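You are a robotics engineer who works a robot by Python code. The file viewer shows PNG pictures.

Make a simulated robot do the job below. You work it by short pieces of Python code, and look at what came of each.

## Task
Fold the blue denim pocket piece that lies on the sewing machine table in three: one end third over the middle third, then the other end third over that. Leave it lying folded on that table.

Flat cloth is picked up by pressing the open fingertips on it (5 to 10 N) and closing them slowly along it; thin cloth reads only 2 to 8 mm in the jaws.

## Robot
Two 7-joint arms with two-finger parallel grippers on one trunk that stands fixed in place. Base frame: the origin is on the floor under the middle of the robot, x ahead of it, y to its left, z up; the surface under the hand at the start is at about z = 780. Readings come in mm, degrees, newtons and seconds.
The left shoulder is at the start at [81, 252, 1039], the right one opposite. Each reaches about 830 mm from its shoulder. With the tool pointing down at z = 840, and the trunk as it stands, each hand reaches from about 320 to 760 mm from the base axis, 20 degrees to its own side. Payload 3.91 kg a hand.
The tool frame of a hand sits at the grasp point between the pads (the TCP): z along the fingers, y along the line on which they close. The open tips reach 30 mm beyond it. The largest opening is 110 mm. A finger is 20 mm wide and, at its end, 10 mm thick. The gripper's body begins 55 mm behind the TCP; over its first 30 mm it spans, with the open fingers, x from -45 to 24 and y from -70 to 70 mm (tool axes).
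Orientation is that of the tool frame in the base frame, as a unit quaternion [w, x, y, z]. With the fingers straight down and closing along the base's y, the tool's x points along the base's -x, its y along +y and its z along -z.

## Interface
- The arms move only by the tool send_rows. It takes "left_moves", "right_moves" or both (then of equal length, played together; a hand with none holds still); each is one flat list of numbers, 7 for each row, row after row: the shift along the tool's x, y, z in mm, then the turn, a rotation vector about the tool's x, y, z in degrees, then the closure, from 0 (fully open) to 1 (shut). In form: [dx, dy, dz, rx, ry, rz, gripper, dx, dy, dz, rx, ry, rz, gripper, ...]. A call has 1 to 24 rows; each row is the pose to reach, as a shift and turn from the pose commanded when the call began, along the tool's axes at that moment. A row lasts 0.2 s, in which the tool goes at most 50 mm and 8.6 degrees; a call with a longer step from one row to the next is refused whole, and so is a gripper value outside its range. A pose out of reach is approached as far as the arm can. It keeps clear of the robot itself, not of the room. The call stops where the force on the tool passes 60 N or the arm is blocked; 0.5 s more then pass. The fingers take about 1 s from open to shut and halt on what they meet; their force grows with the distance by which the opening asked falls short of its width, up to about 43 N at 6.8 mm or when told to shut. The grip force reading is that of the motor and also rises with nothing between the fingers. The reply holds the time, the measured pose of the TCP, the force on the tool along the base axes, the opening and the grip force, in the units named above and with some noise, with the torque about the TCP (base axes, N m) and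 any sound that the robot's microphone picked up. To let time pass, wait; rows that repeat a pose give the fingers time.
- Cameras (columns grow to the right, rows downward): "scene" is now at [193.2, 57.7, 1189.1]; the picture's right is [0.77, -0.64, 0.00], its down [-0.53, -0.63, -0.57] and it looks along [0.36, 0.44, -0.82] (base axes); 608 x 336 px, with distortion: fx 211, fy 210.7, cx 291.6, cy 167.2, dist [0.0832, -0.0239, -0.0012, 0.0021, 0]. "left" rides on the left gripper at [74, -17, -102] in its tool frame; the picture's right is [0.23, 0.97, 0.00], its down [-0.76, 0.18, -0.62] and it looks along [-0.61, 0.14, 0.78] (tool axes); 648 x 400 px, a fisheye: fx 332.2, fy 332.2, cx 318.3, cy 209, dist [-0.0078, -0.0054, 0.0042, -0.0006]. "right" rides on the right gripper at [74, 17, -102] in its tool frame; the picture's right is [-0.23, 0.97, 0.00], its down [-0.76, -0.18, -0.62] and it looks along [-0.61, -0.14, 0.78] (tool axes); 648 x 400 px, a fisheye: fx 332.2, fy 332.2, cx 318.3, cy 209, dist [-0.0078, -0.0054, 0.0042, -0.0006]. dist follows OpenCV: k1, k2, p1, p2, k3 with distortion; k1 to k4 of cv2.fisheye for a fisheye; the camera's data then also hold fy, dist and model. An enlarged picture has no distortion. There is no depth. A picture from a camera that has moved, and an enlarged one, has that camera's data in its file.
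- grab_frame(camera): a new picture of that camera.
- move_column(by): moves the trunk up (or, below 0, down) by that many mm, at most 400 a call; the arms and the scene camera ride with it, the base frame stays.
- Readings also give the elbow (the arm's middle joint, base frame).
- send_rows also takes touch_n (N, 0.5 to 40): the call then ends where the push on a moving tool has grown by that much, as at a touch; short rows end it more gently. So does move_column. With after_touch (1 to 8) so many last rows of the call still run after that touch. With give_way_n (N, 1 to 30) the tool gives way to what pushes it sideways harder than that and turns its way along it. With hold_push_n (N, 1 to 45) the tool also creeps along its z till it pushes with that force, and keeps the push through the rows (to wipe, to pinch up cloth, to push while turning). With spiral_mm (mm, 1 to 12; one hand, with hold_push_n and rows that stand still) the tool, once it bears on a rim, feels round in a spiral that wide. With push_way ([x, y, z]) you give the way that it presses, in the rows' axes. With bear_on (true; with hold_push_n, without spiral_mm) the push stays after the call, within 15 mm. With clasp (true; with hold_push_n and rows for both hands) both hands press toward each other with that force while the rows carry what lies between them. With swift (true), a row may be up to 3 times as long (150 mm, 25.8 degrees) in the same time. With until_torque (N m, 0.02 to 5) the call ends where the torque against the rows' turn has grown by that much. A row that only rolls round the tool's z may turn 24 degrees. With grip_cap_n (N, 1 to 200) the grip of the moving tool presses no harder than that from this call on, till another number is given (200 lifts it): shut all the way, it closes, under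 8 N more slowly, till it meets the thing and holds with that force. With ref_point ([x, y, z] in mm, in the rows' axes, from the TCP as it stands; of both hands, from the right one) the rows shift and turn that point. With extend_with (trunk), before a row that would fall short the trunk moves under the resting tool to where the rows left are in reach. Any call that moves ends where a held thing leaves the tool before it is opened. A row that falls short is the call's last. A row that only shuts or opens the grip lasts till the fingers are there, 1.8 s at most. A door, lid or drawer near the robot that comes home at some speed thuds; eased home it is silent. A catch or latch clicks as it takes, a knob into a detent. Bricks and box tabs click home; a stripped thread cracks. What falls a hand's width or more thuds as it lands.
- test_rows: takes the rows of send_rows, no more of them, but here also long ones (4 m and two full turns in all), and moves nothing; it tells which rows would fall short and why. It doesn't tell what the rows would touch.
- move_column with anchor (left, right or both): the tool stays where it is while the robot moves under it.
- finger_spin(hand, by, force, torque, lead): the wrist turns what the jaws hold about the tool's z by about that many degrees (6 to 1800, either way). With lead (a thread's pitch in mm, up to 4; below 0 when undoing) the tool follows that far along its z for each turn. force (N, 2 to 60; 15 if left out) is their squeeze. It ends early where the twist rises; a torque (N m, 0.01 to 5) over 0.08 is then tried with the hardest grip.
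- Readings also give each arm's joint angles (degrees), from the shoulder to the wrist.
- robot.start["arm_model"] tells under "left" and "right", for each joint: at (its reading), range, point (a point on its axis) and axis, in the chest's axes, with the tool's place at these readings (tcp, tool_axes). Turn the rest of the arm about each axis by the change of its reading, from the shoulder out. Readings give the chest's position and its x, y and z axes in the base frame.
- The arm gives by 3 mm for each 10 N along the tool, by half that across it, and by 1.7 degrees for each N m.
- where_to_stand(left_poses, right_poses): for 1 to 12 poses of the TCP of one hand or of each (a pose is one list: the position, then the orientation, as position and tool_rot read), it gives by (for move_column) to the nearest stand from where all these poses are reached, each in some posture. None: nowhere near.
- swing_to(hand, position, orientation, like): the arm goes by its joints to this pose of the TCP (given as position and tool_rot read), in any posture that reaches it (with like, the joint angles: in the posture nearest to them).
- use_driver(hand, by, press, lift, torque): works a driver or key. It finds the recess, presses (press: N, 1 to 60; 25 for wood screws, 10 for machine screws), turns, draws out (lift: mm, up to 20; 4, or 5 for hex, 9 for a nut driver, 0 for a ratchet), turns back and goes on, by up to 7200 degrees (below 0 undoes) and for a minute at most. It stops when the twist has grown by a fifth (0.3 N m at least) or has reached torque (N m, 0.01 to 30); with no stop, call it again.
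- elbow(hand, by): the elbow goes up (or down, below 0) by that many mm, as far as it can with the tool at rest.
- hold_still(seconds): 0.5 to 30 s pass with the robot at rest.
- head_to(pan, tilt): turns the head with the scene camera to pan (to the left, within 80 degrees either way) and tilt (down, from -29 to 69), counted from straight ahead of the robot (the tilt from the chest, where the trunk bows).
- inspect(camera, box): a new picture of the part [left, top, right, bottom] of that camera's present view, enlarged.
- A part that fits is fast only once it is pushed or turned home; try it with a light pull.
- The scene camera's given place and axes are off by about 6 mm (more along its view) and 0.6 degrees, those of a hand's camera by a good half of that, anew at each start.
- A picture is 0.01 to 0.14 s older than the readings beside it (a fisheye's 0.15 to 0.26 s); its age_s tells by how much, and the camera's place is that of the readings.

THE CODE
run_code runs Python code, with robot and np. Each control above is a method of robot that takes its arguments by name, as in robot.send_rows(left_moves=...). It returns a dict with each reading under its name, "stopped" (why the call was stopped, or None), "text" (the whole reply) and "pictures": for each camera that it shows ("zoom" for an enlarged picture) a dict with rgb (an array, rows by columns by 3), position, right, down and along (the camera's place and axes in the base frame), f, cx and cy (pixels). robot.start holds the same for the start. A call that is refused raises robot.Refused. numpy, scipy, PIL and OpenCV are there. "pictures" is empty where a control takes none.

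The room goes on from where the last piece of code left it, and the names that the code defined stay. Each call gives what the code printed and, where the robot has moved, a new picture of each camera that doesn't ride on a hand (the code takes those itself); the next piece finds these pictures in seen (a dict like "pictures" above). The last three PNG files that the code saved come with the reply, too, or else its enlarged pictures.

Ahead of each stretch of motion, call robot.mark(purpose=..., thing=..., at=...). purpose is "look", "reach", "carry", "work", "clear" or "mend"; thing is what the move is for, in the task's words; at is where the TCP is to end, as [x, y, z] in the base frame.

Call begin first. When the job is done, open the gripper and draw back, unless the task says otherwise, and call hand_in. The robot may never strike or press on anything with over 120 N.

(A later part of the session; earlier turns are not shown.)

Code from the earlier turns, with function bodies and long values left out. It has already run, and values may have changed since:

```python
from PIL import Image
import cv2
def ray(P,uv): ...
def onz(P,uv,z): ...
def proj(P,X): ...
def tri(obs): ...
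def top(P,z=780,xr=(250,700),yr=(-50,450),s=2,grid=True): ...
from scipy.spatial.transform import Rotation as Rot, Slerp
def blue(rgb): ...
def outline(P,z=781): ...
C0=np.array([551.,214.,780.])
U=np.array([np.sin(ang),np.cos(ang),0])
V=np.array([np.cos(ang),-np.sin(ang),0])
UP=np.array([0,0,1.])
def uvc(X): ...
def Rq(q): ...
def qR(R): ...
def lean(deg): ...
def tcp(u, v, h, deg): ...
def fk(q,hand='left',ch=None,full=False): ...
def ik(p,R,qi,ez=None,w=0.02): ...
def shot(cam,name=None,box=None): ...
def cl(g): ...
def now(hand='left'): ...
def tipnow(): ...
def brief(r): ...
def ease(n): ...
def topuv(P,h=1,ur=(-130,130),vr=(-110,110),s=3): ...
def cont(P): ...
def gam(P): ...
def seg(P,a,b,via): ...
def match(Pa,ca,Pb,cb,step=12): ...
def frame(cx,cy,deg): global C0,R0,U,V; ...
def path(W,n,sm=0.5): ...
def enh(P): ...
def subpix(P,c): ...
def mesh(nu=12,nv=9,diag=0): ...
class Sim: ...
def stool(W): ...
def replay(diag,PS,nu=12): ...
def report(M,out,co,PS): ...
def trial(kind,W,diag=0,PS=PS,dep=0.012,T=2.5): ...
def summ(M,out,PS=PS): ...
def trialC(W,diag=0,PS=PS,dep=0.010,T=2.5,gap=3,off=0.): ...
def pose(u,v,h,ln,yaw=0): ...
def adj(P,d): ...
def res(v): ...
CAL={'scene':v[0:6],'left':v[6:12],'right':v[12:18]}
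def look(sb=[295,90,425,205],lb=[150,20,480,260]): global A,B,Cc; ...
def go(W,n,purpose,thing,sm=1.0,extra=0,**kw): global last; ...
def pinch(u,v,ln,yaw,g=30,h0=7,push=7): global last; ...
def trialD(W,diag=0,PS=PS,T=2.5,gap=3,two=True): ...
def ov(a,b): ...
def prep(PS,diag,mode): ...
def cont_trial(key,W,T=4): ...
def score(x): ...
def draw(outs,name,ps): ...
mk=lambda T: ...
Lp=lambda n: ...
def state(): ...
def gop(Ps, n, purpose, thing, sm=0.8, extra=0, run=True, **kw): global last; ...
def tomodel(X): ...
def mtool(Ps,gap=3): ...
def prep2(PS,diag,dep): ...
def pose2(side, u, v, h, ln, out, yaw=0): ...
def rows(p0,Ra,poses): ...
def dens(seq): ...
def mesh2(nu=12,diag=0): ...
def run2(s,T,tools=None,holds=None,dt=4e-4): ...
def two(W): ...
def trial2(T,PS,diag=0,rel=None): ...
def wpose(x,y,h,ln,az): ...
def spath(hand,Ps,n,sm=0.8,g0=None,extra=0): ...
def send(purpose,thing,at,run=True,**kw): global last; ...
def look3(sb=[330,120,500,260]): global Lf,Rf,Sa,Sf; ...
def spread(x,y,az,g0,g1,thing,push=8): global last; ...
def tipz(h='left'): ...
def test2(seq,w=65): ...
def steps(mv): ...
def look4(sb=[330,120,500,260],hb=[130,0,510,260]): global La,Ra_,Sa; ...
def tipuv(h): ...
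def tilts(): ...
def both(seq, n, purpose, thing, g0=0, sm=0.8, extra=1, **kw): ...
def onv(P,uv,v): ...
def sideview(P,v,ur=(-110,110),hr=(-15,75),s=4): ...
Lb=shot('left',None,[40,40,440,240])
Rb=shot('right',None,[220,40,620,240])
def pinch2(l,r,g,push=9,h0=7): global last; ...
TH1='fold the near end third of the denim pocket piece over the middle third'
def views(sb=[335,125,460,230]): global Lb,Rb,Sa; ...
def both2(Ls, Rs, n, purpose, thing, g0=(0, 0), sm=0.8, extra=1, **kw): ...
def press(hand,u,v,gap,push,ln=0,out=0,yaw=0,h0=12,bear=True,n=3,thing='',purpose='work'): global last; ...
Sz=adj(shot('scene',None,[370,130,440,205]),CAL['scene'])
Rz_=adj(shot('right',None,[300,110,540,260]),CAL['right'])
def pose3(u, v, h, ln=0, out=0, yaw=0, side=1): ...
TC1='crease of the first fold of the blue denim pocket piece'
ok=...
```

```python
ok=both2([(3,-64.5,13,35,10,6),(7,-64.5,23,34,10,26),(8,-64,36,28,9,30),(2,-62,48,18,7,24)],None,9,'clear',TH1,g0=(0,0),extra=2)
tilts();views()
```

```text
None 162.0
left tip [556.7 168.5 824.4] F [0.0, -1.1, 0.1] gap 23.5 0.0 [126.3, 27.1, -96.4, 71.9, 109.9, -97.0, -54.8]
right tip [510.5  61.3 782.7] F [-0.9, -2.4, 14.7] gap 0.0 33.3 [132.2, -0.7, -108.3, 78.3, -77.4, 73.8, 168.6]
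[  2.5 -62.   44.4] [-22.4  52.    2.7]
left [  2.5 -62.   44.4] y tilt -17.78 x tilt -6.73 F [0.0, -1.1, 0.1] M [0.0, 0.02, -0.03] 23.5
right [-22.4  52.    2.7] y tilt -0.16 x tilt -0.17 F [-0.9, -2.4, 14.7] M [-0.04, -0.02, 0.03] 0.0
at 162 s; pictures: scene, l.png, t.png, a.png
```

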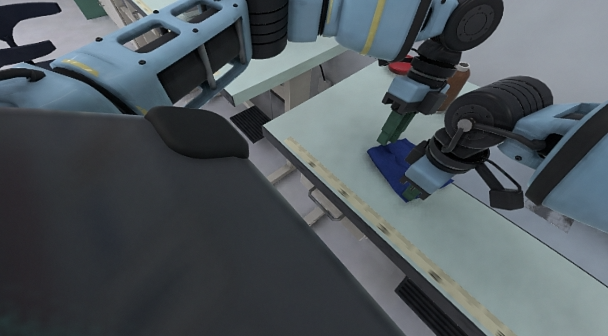

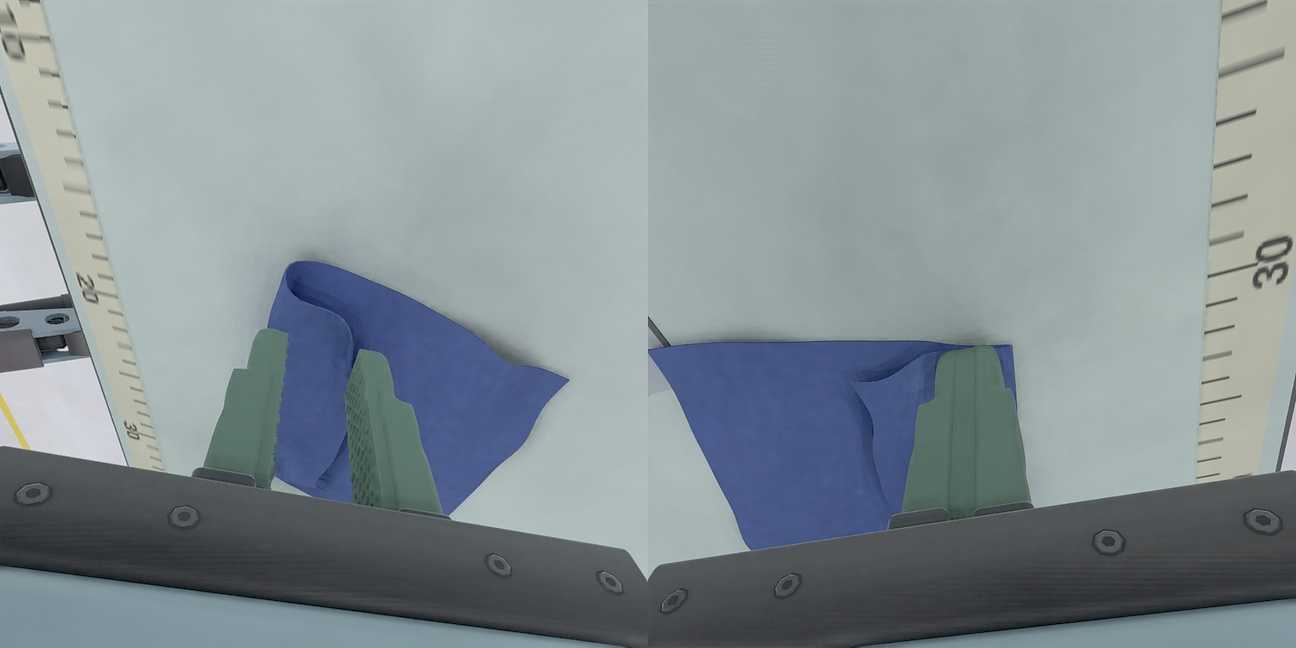

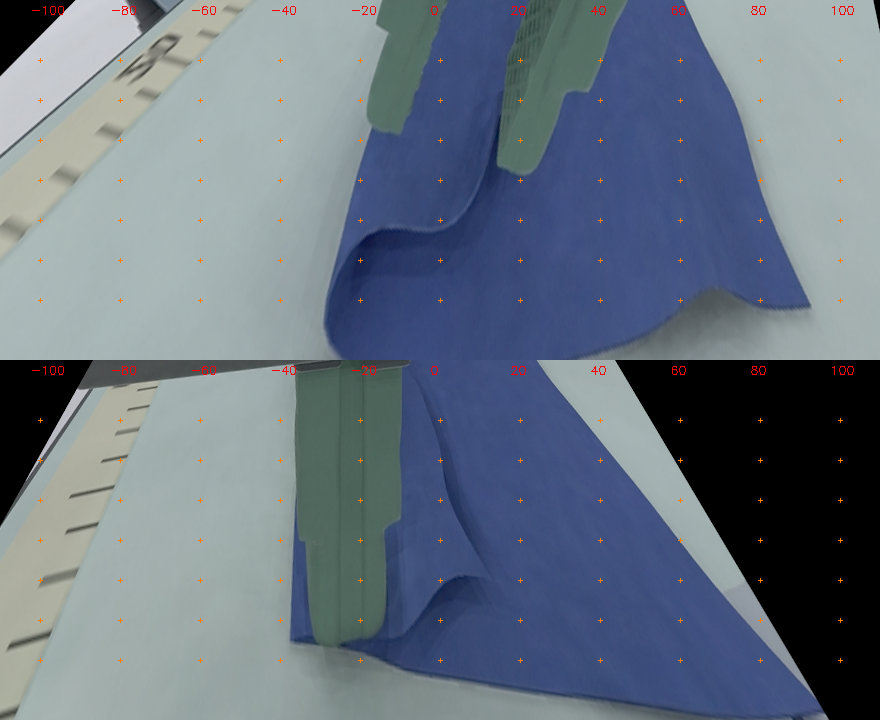

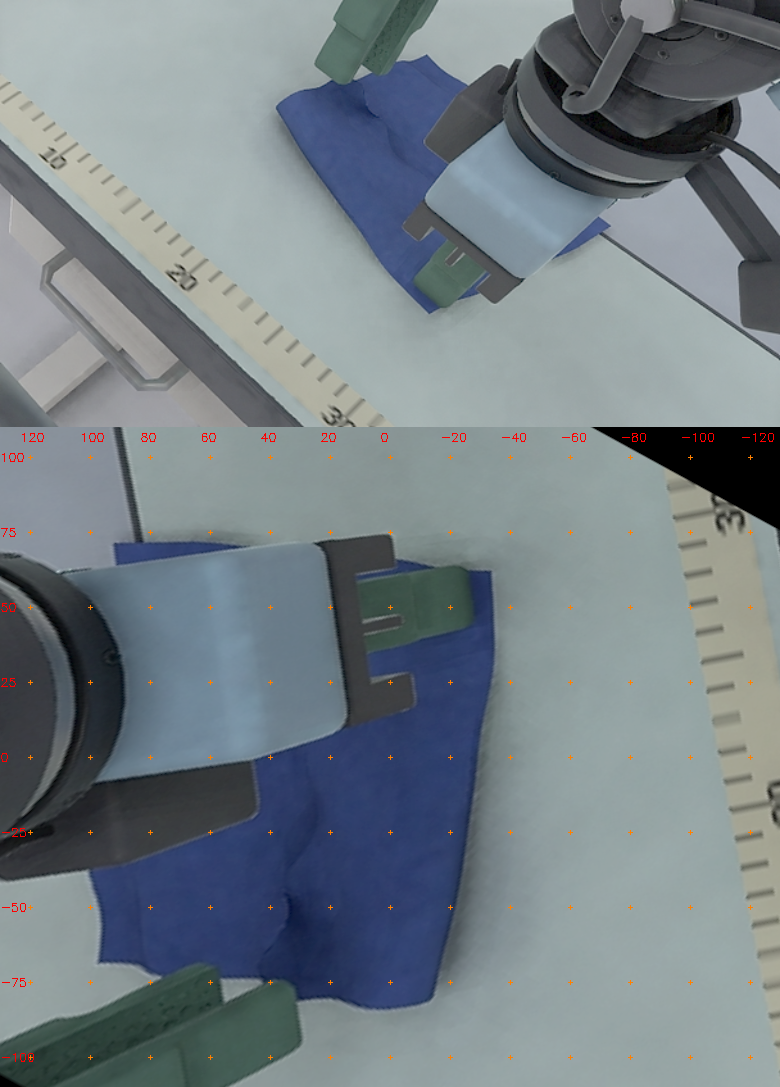

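```python
Sz=adj(shot('scene',None,[360,130,420,180]),CAL['scene']);Lz=adj(shot('left',None,[240,75,420,255]),CAL['left'])
Image.fromarray(np.vstack([cv2.resize(gam(Sz),None,fx=2,fy=2),cv2.resize(enh(Sz),None,fx=2,fy=2)])).save('s.png');Image.fromarray(np.hstack([gam(Lz),enh(Lz)])).save('l.png')
Image.fromarray(sideview(adj(Lb,CAL['left']),-74)).save('t.png')
```

```text
at 162 s; pictures: s.png, l.png, t.png
```

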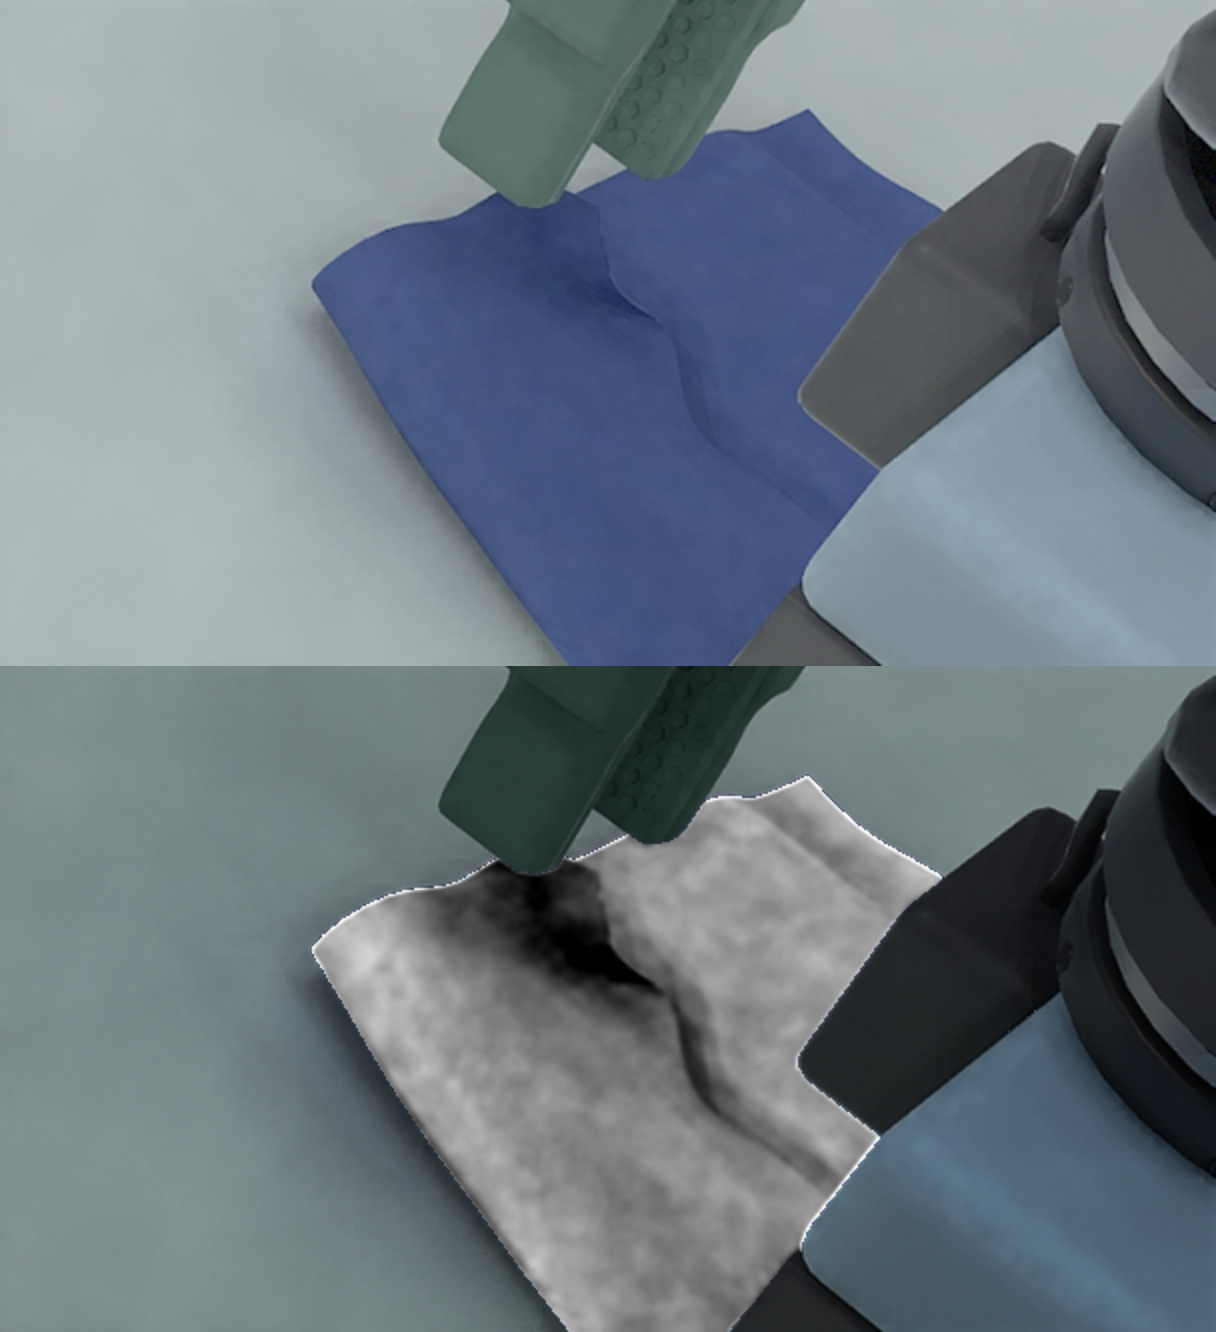

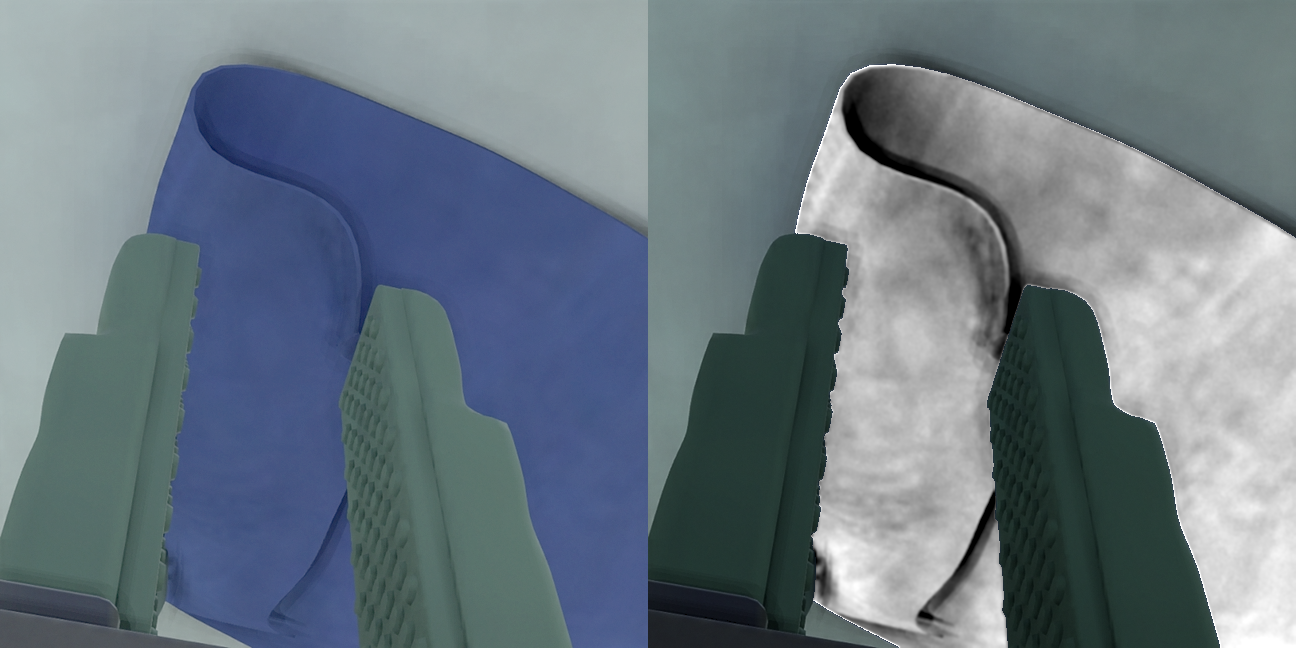

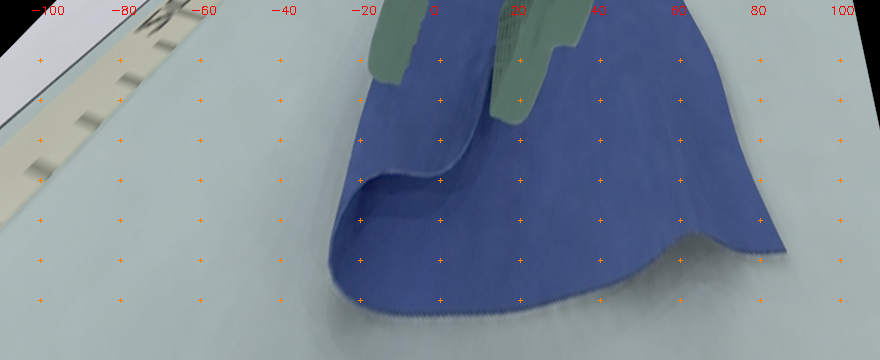

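```python
ok=both2([(2,-61,55,12,5,18),(-9,-60,55,5,2,4),(-15,-59,40,0,0,0),(-17,-59,26,0,0,0),(-22,-58,9,0,0,0)],None,12,'work',TC1,g0=(24,0),extra=0)
if ok:
    press('left',-22,-58,0,15,h0=7,n=4,thing=TC1)
    tilts();views()
```

```text
None 164.8
left tip [532.3 170.  788.1] F [-0.1, 0.0, -1.0] gap 0.2 33.9 [127.4, 36.3, -100.1, 99.1, 91.8, -82.0, -38.6]
right tip [510.5  61.3 782.7] F [-0.8, -1.7, 14.2] gap 0.0 33.7 [132.4, -0.7, -108.1, 78.4, -77.3, 74.0, 168.6]
[-21.8 -58.9   8.1] [-22.4  52.    2.7]
left touch [-21.5 -57.7   2.6] [-0.7, 3.2, 15.3] [0.04, 0.0, 0.02]
left [-21.5 -57.7   2.6] y tilt 0.22 x tilt 0.27 F [-0.7, 3.2, 15.3] M [0.04, 0.0, 0.02] 0.2
right [-22.4  52.1   2.6] y tilt -0.16 x tilt -0.17 F [-1.6, -2.2, 15.4] M [0.05, 0.04, -0.01] 0.0
at 167 s; pictures: scene, l.png, t.png, a.png
```

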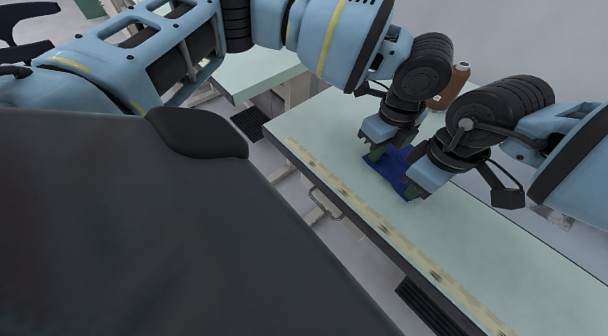

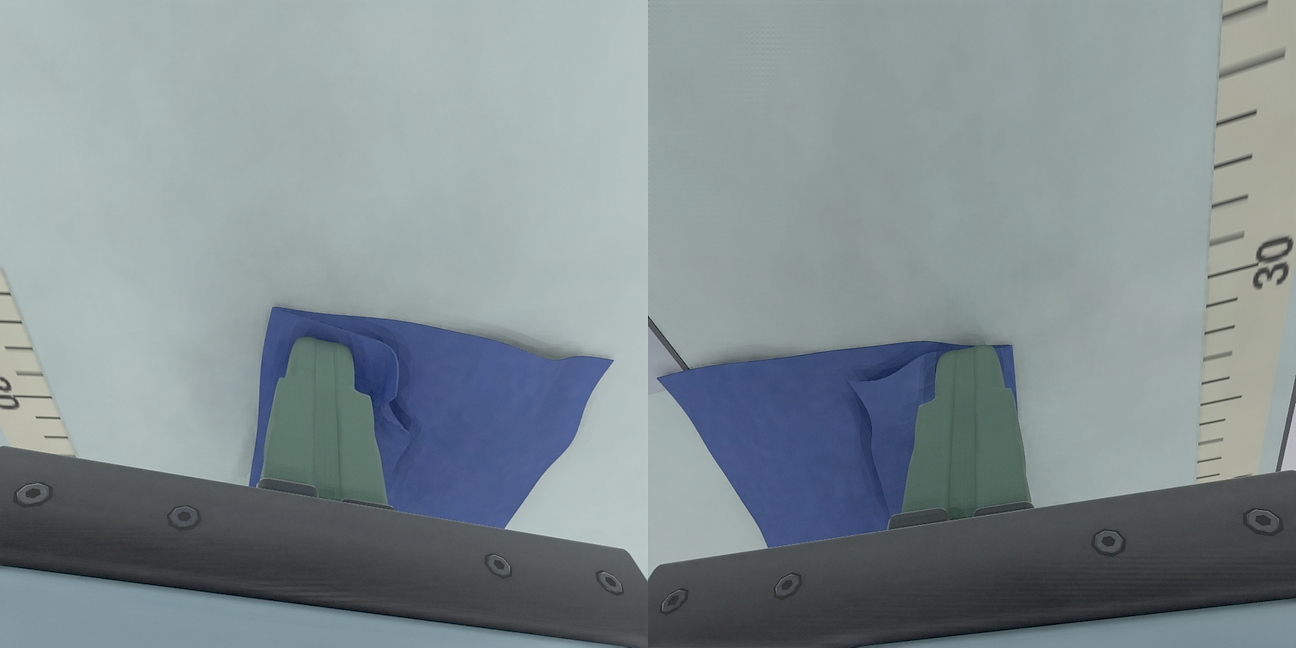

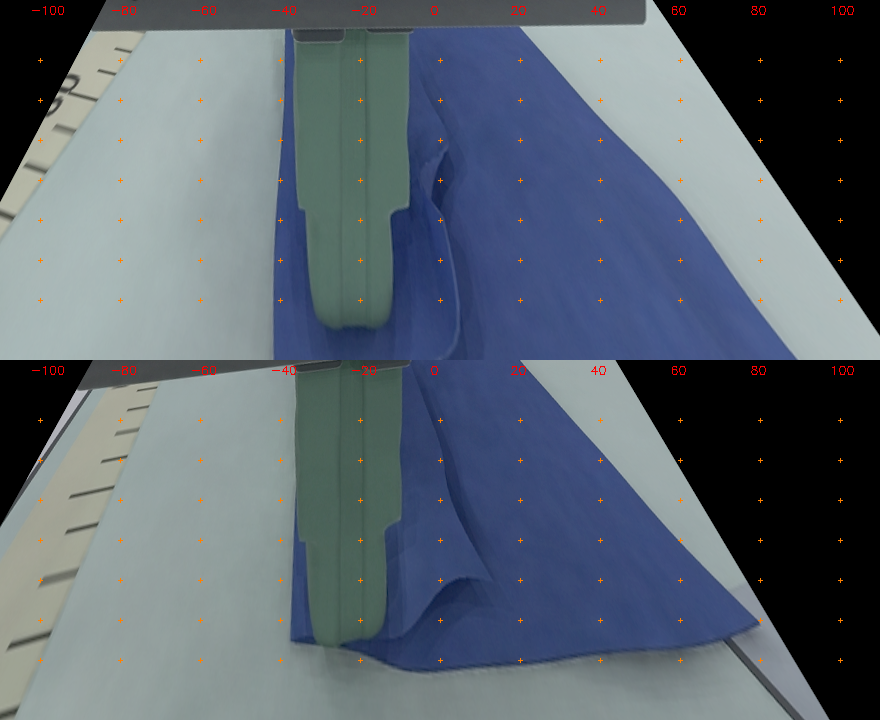

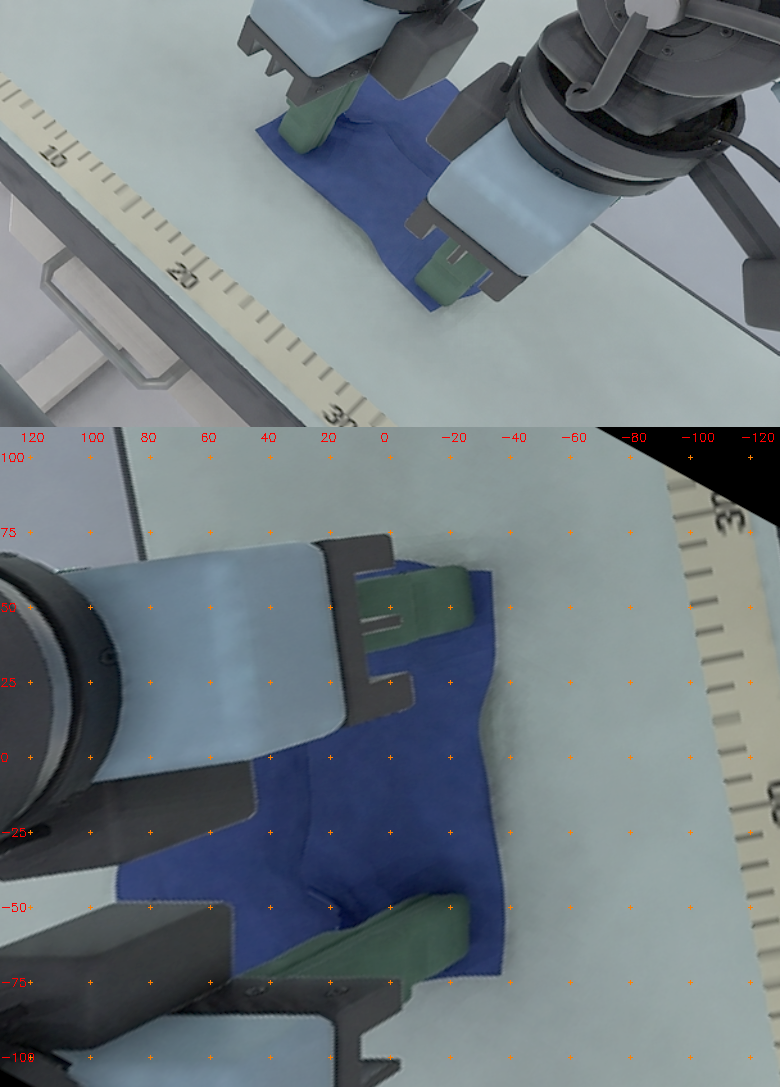

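```python
ok=both2(None,[(-22,52,14,0,2,0,8),(-21,44,28,0,6,0,8),(-21,30,32,0,10,0,8)],7,'work',TC1,g0=(0,0),extra=2)
tilts();views()
Rz_=adj(shot('right',None,[240,60,440,260]),CAL['right']);Image.fromarray(np.hstack([gam(Rz_),enh(Rz_)])).save('l.png')
Image.fromarray(sideview(adj(Rb,CAL['right']),62)).save('t.png')
```

```text
None 169.7
left tip [531.3 168.5 782.7] F [-0.6, 1.5, 14.4] gap 0.2 33.1 [126.5, 36.1, -99.9, 99.0, 90.9, -81.6, -38.4]
right tip [517.6  83.7 802.8] F [-0.5, 0.3, 0.3] gap 0.0 33.6 [132.4, 2.6, -104.5, 81.3, -78.2, 68.0, 169.3]
[-22.4 -57.2   2.7] [-19.7  28.7  22.8]
left [-22.4 -57.2   2.7] y tilt -0.02 x tilt 0.16 F [-0.6, 1.5, 14.4] M [0.03, 0.02, -0.01] 0.2
right [-19.7  28.7  22.8] y tilt -1.11 x tilt -9.48 F [-0.5, 0.3, 0.3] M [0.04, 0.01, 0.02] 0.0
at 170 s; pictures: scene, a.png, l.png, t.png
```

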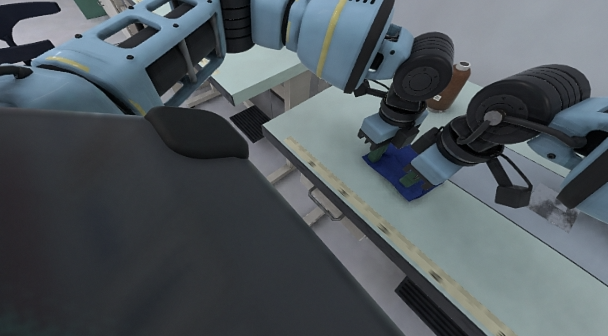

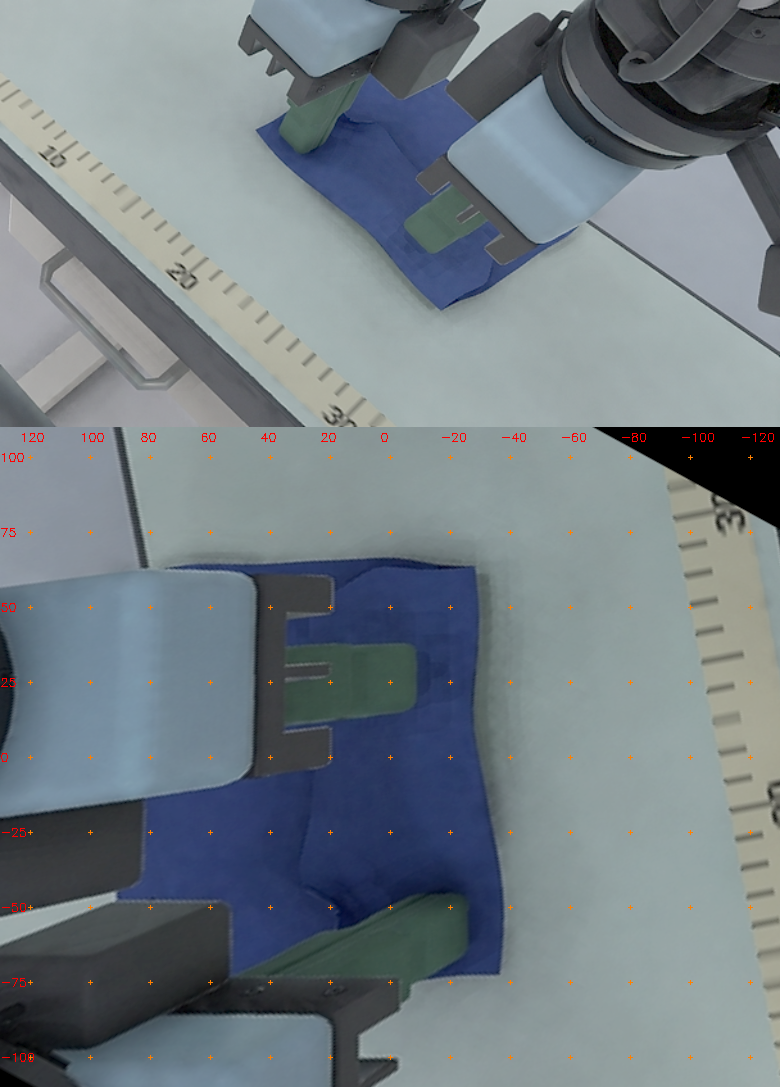

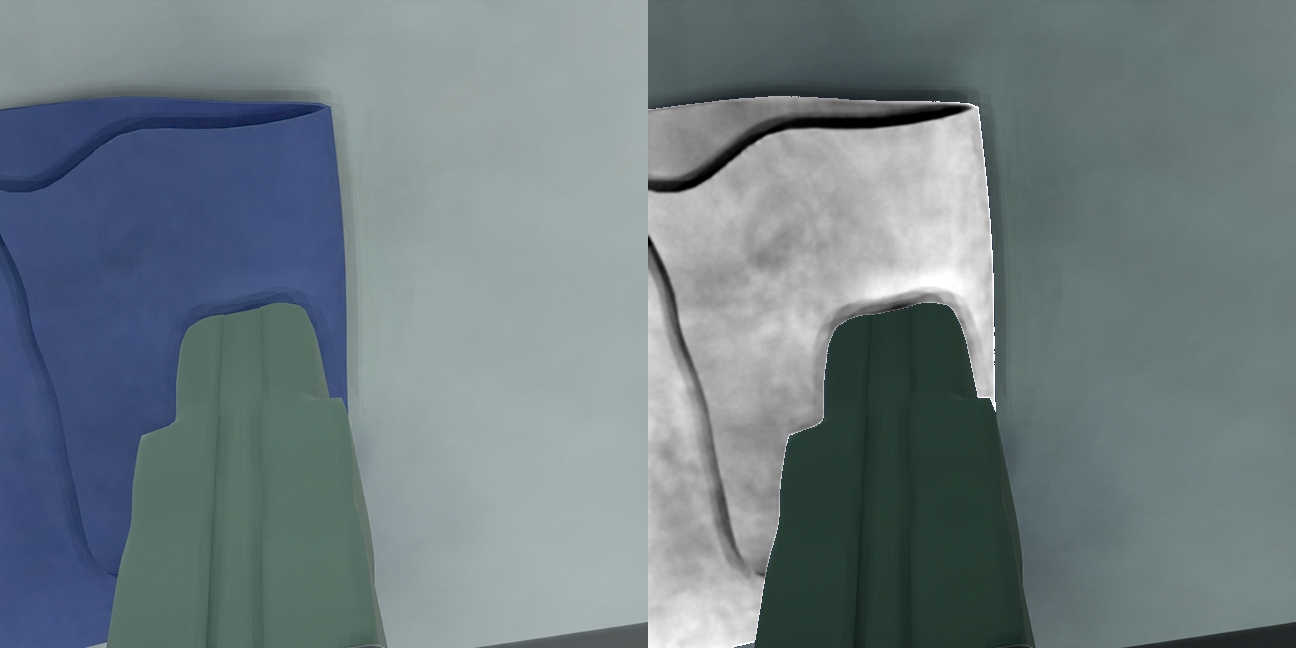

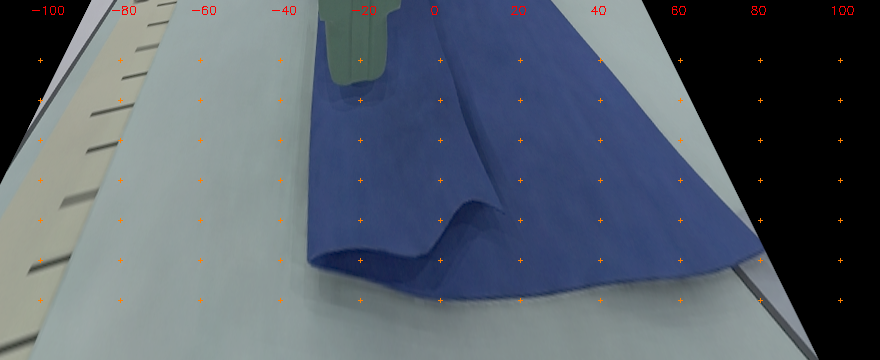

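```python
ok=both2(None,[(-21,17,19,0,13,0,8),(-23,13,10,0,14,0,8)],4,'work',TC1,g0=(0,0),extra=0)
if ok:
    press('right',-23,12,0,15,out=14,yaw=8,h0=8,n=4,thing=TC1)
    tilts();views()
```

```text
None 170.9
left tip [531.4 168.4 782.7] F [-0.2, 1.8, 14.5] gap 0.2 33.7 [126.5, 36.1, -99.9, 99.0, 90.9, -81.6, -38.4]
right tip [516.5  99.6 788.8] F [-0.5, -0.5, -0.2] gap 0.0 33.3 [130.1, 2.8, -104.5, 82.0, -80.8, 62.9, 170.2]
[-22.3 -57.1   2.7] [-23.8  13.3   8.8]
right touch [-22.7  11.7   4.8] [0.8, -1.3, 14.0] [-0.06, 0.02, -0.02]
left [-22.2 -57.2   2.7] y tilt 0.15 x tilt 0.18 F [-1.7, 1.7, 15.3] M [-0.02, 0.08, -0.03] 0.2
right [-22.7  11.7   4.8] y tilt -2.19 x tilt -14.21 F [0.8, -1.3, 14.0] M [-0.06, 0.02, -0.02] 0.0
at 173 s; pictures: scene, l.png, t.png, a.png
```

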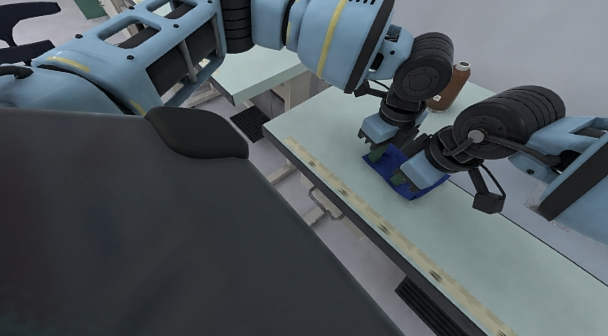

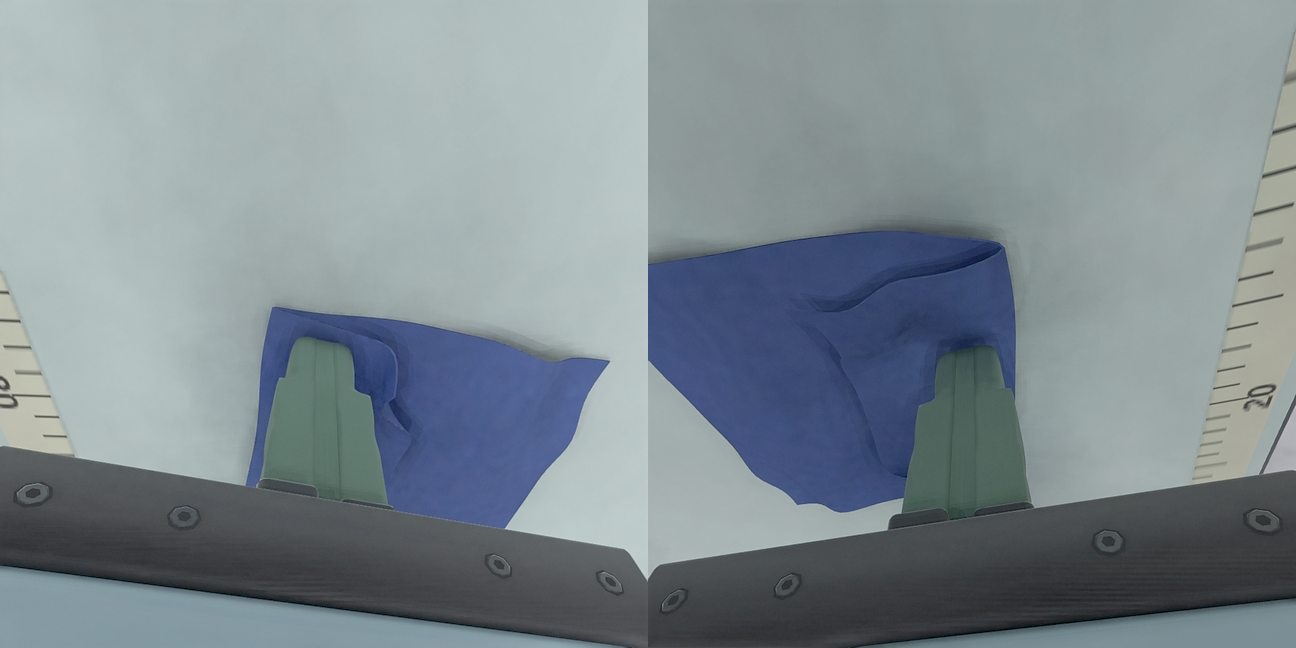

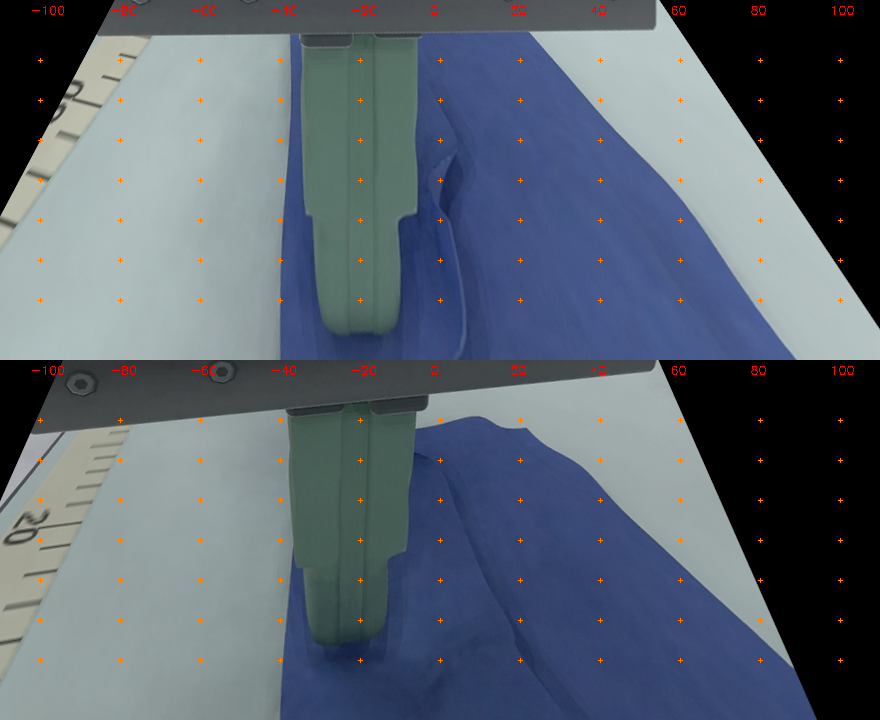

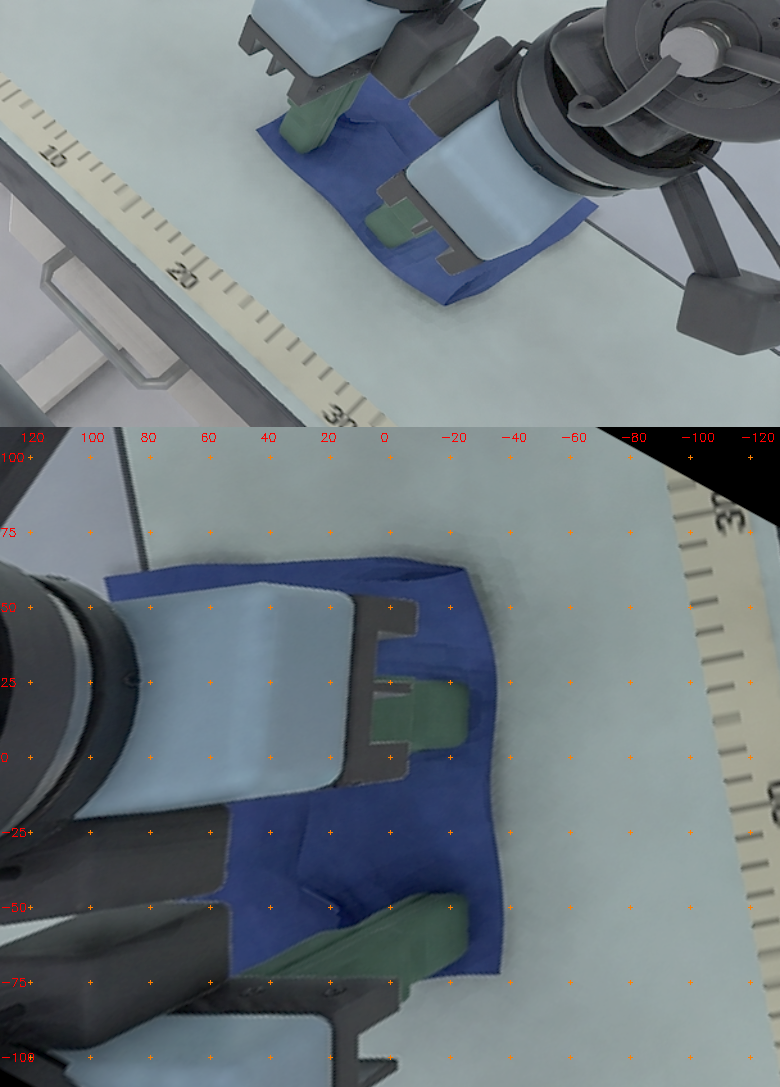

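```python
TF1='curled corner of the first flap of the blue denim pocket piece'
ok=both2([(-20,-58,14,0,2,0),(-5,-59,16,0,3,0),(15,-59,15,0,3,0)],None,9,'work',TF1,g0=(0,0),extra=1)
if ok:
    tilts();views()
```

```text
None 175.6
left tip [569.8 163.9 786.1] F [-0.4, -0.5, -0.7] gap 0.2 33.4 [124.9, 33.3, -97.2, 88.9, 93.6, -81.4, -45.7]
right tip [518.  101.  784.7] F [-0.6, -2.3, 14.8] gap 0.0 33.1 [129.6, 2.8, -104.8, 81.9, -81.6, 62.2, 170.4]
[ 16.3 -60.    6.1] [-22.6  11.6   4.7]
left [ 16.3 -60.    6.1] y tilt -0.12 x tilt -3.02 F [-0.4, -0.5, -0.7] M [0.03, 0.01, -0.01] 0.2
right [-22.6  11.6   4.7] y tilt -2.11 x tilt -14.13 F [-0.6, -2.3, 14.8] M [-0.1, 0.03, 0.01] 0.0
at 176 s; pictures: scene, l.png, t.png, a.png
```

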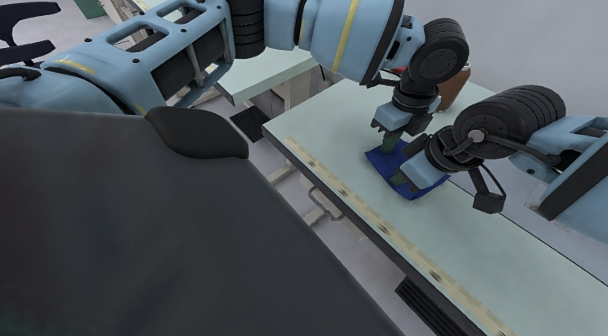

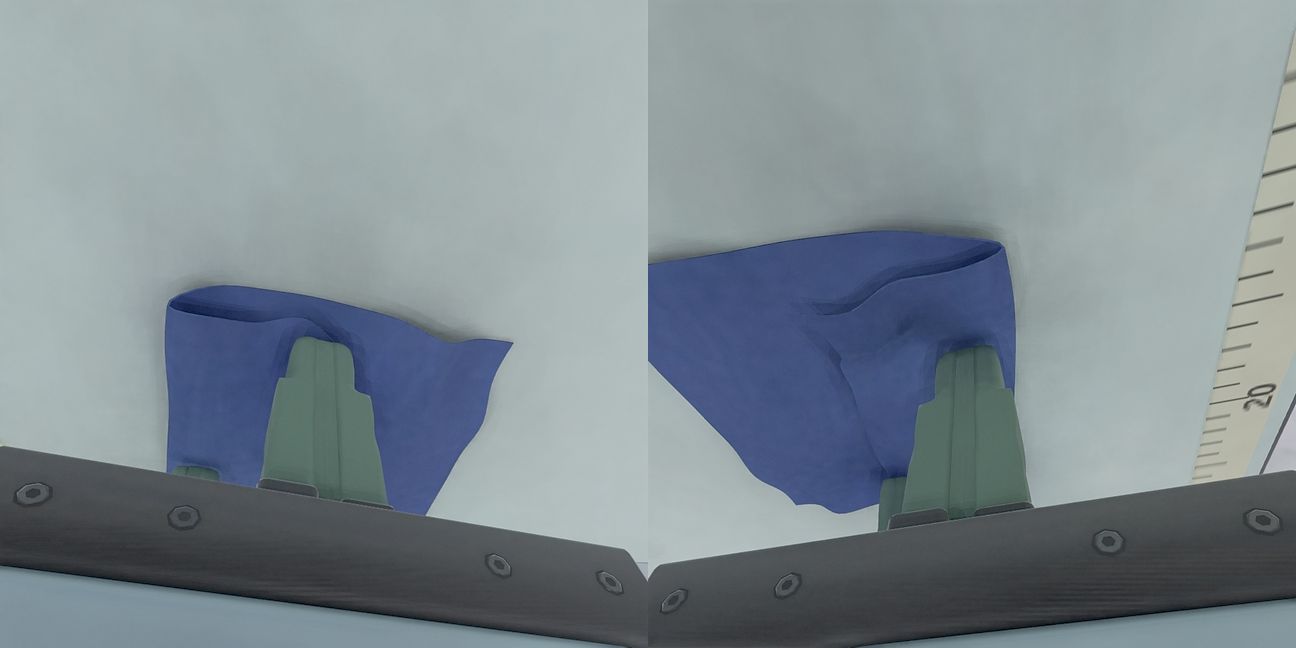

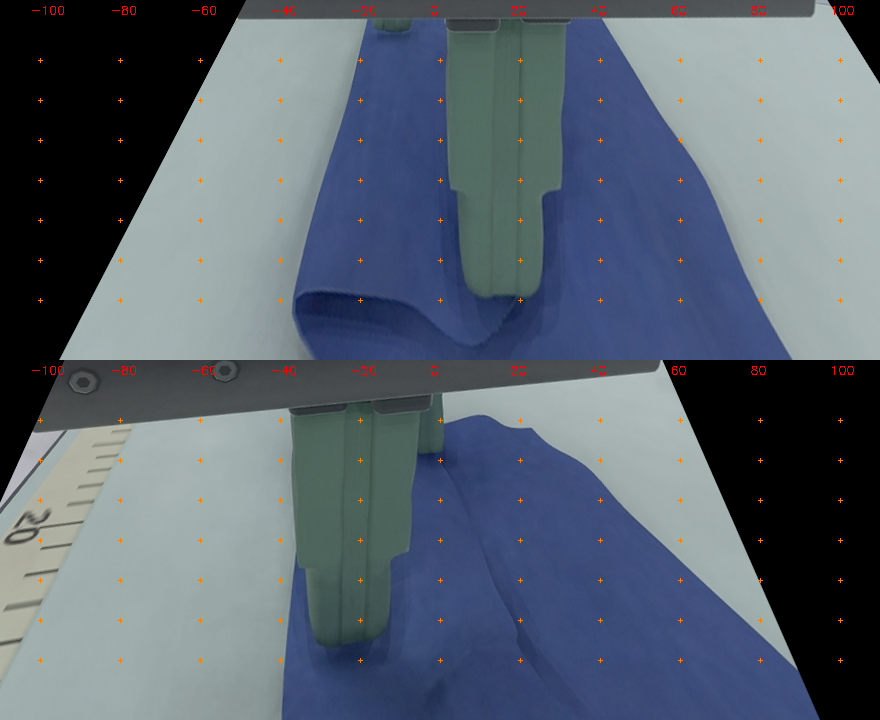

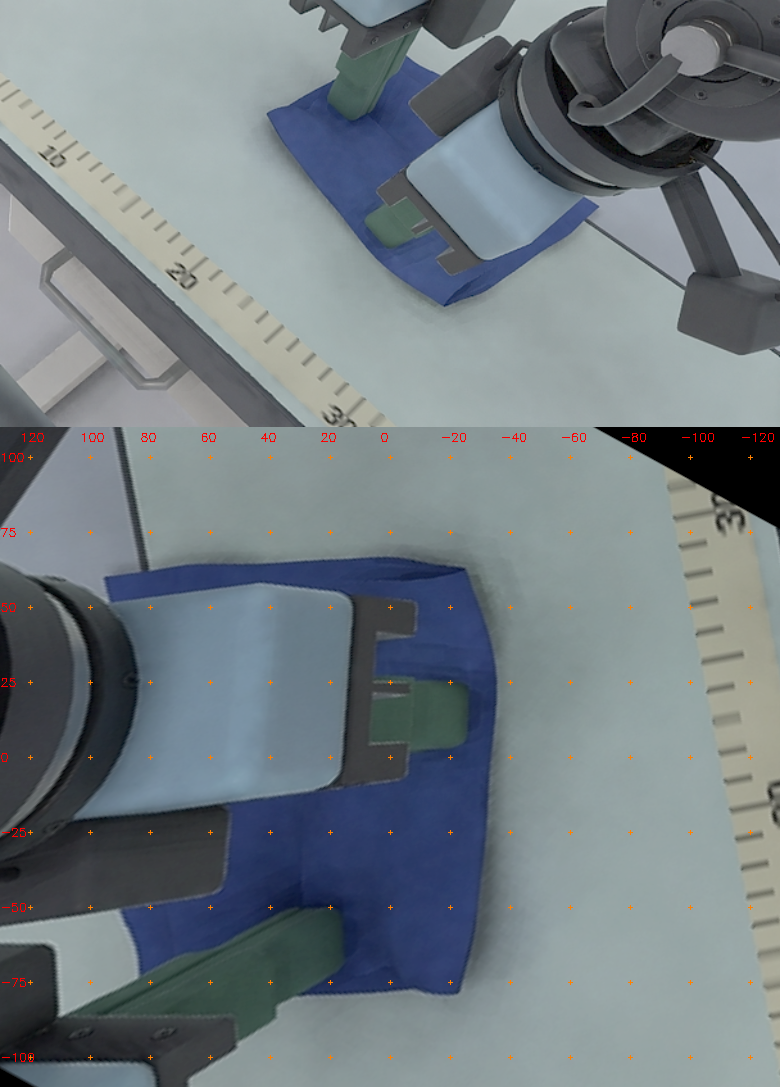

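```python
press('left',14,-61,0,15,out=1,h0=4,n=4,bear=False,thing=TF1)
Lz=adj(shot('left',None,[200,80,480,200]),CAL['left']);Image.fromarray(np.hstack([gam(Lz),enh(Lz)])).save('e.png')
Image.fromarray(sideview(adj(shot('left',None,[130,30,510,270]),CAL['left']),-75)).save('t.png')
Image.fromarray(topuv(adj(shot('left'),CAL['left']))).save('a.png')
```

```text
left touch [ 13.6 -59.4   2. ] [0.0, 1.9, 15.2] [0.16, 0.06, -0.02]
at 178 s; pictures: scene, e.png, t.png, a.png
```

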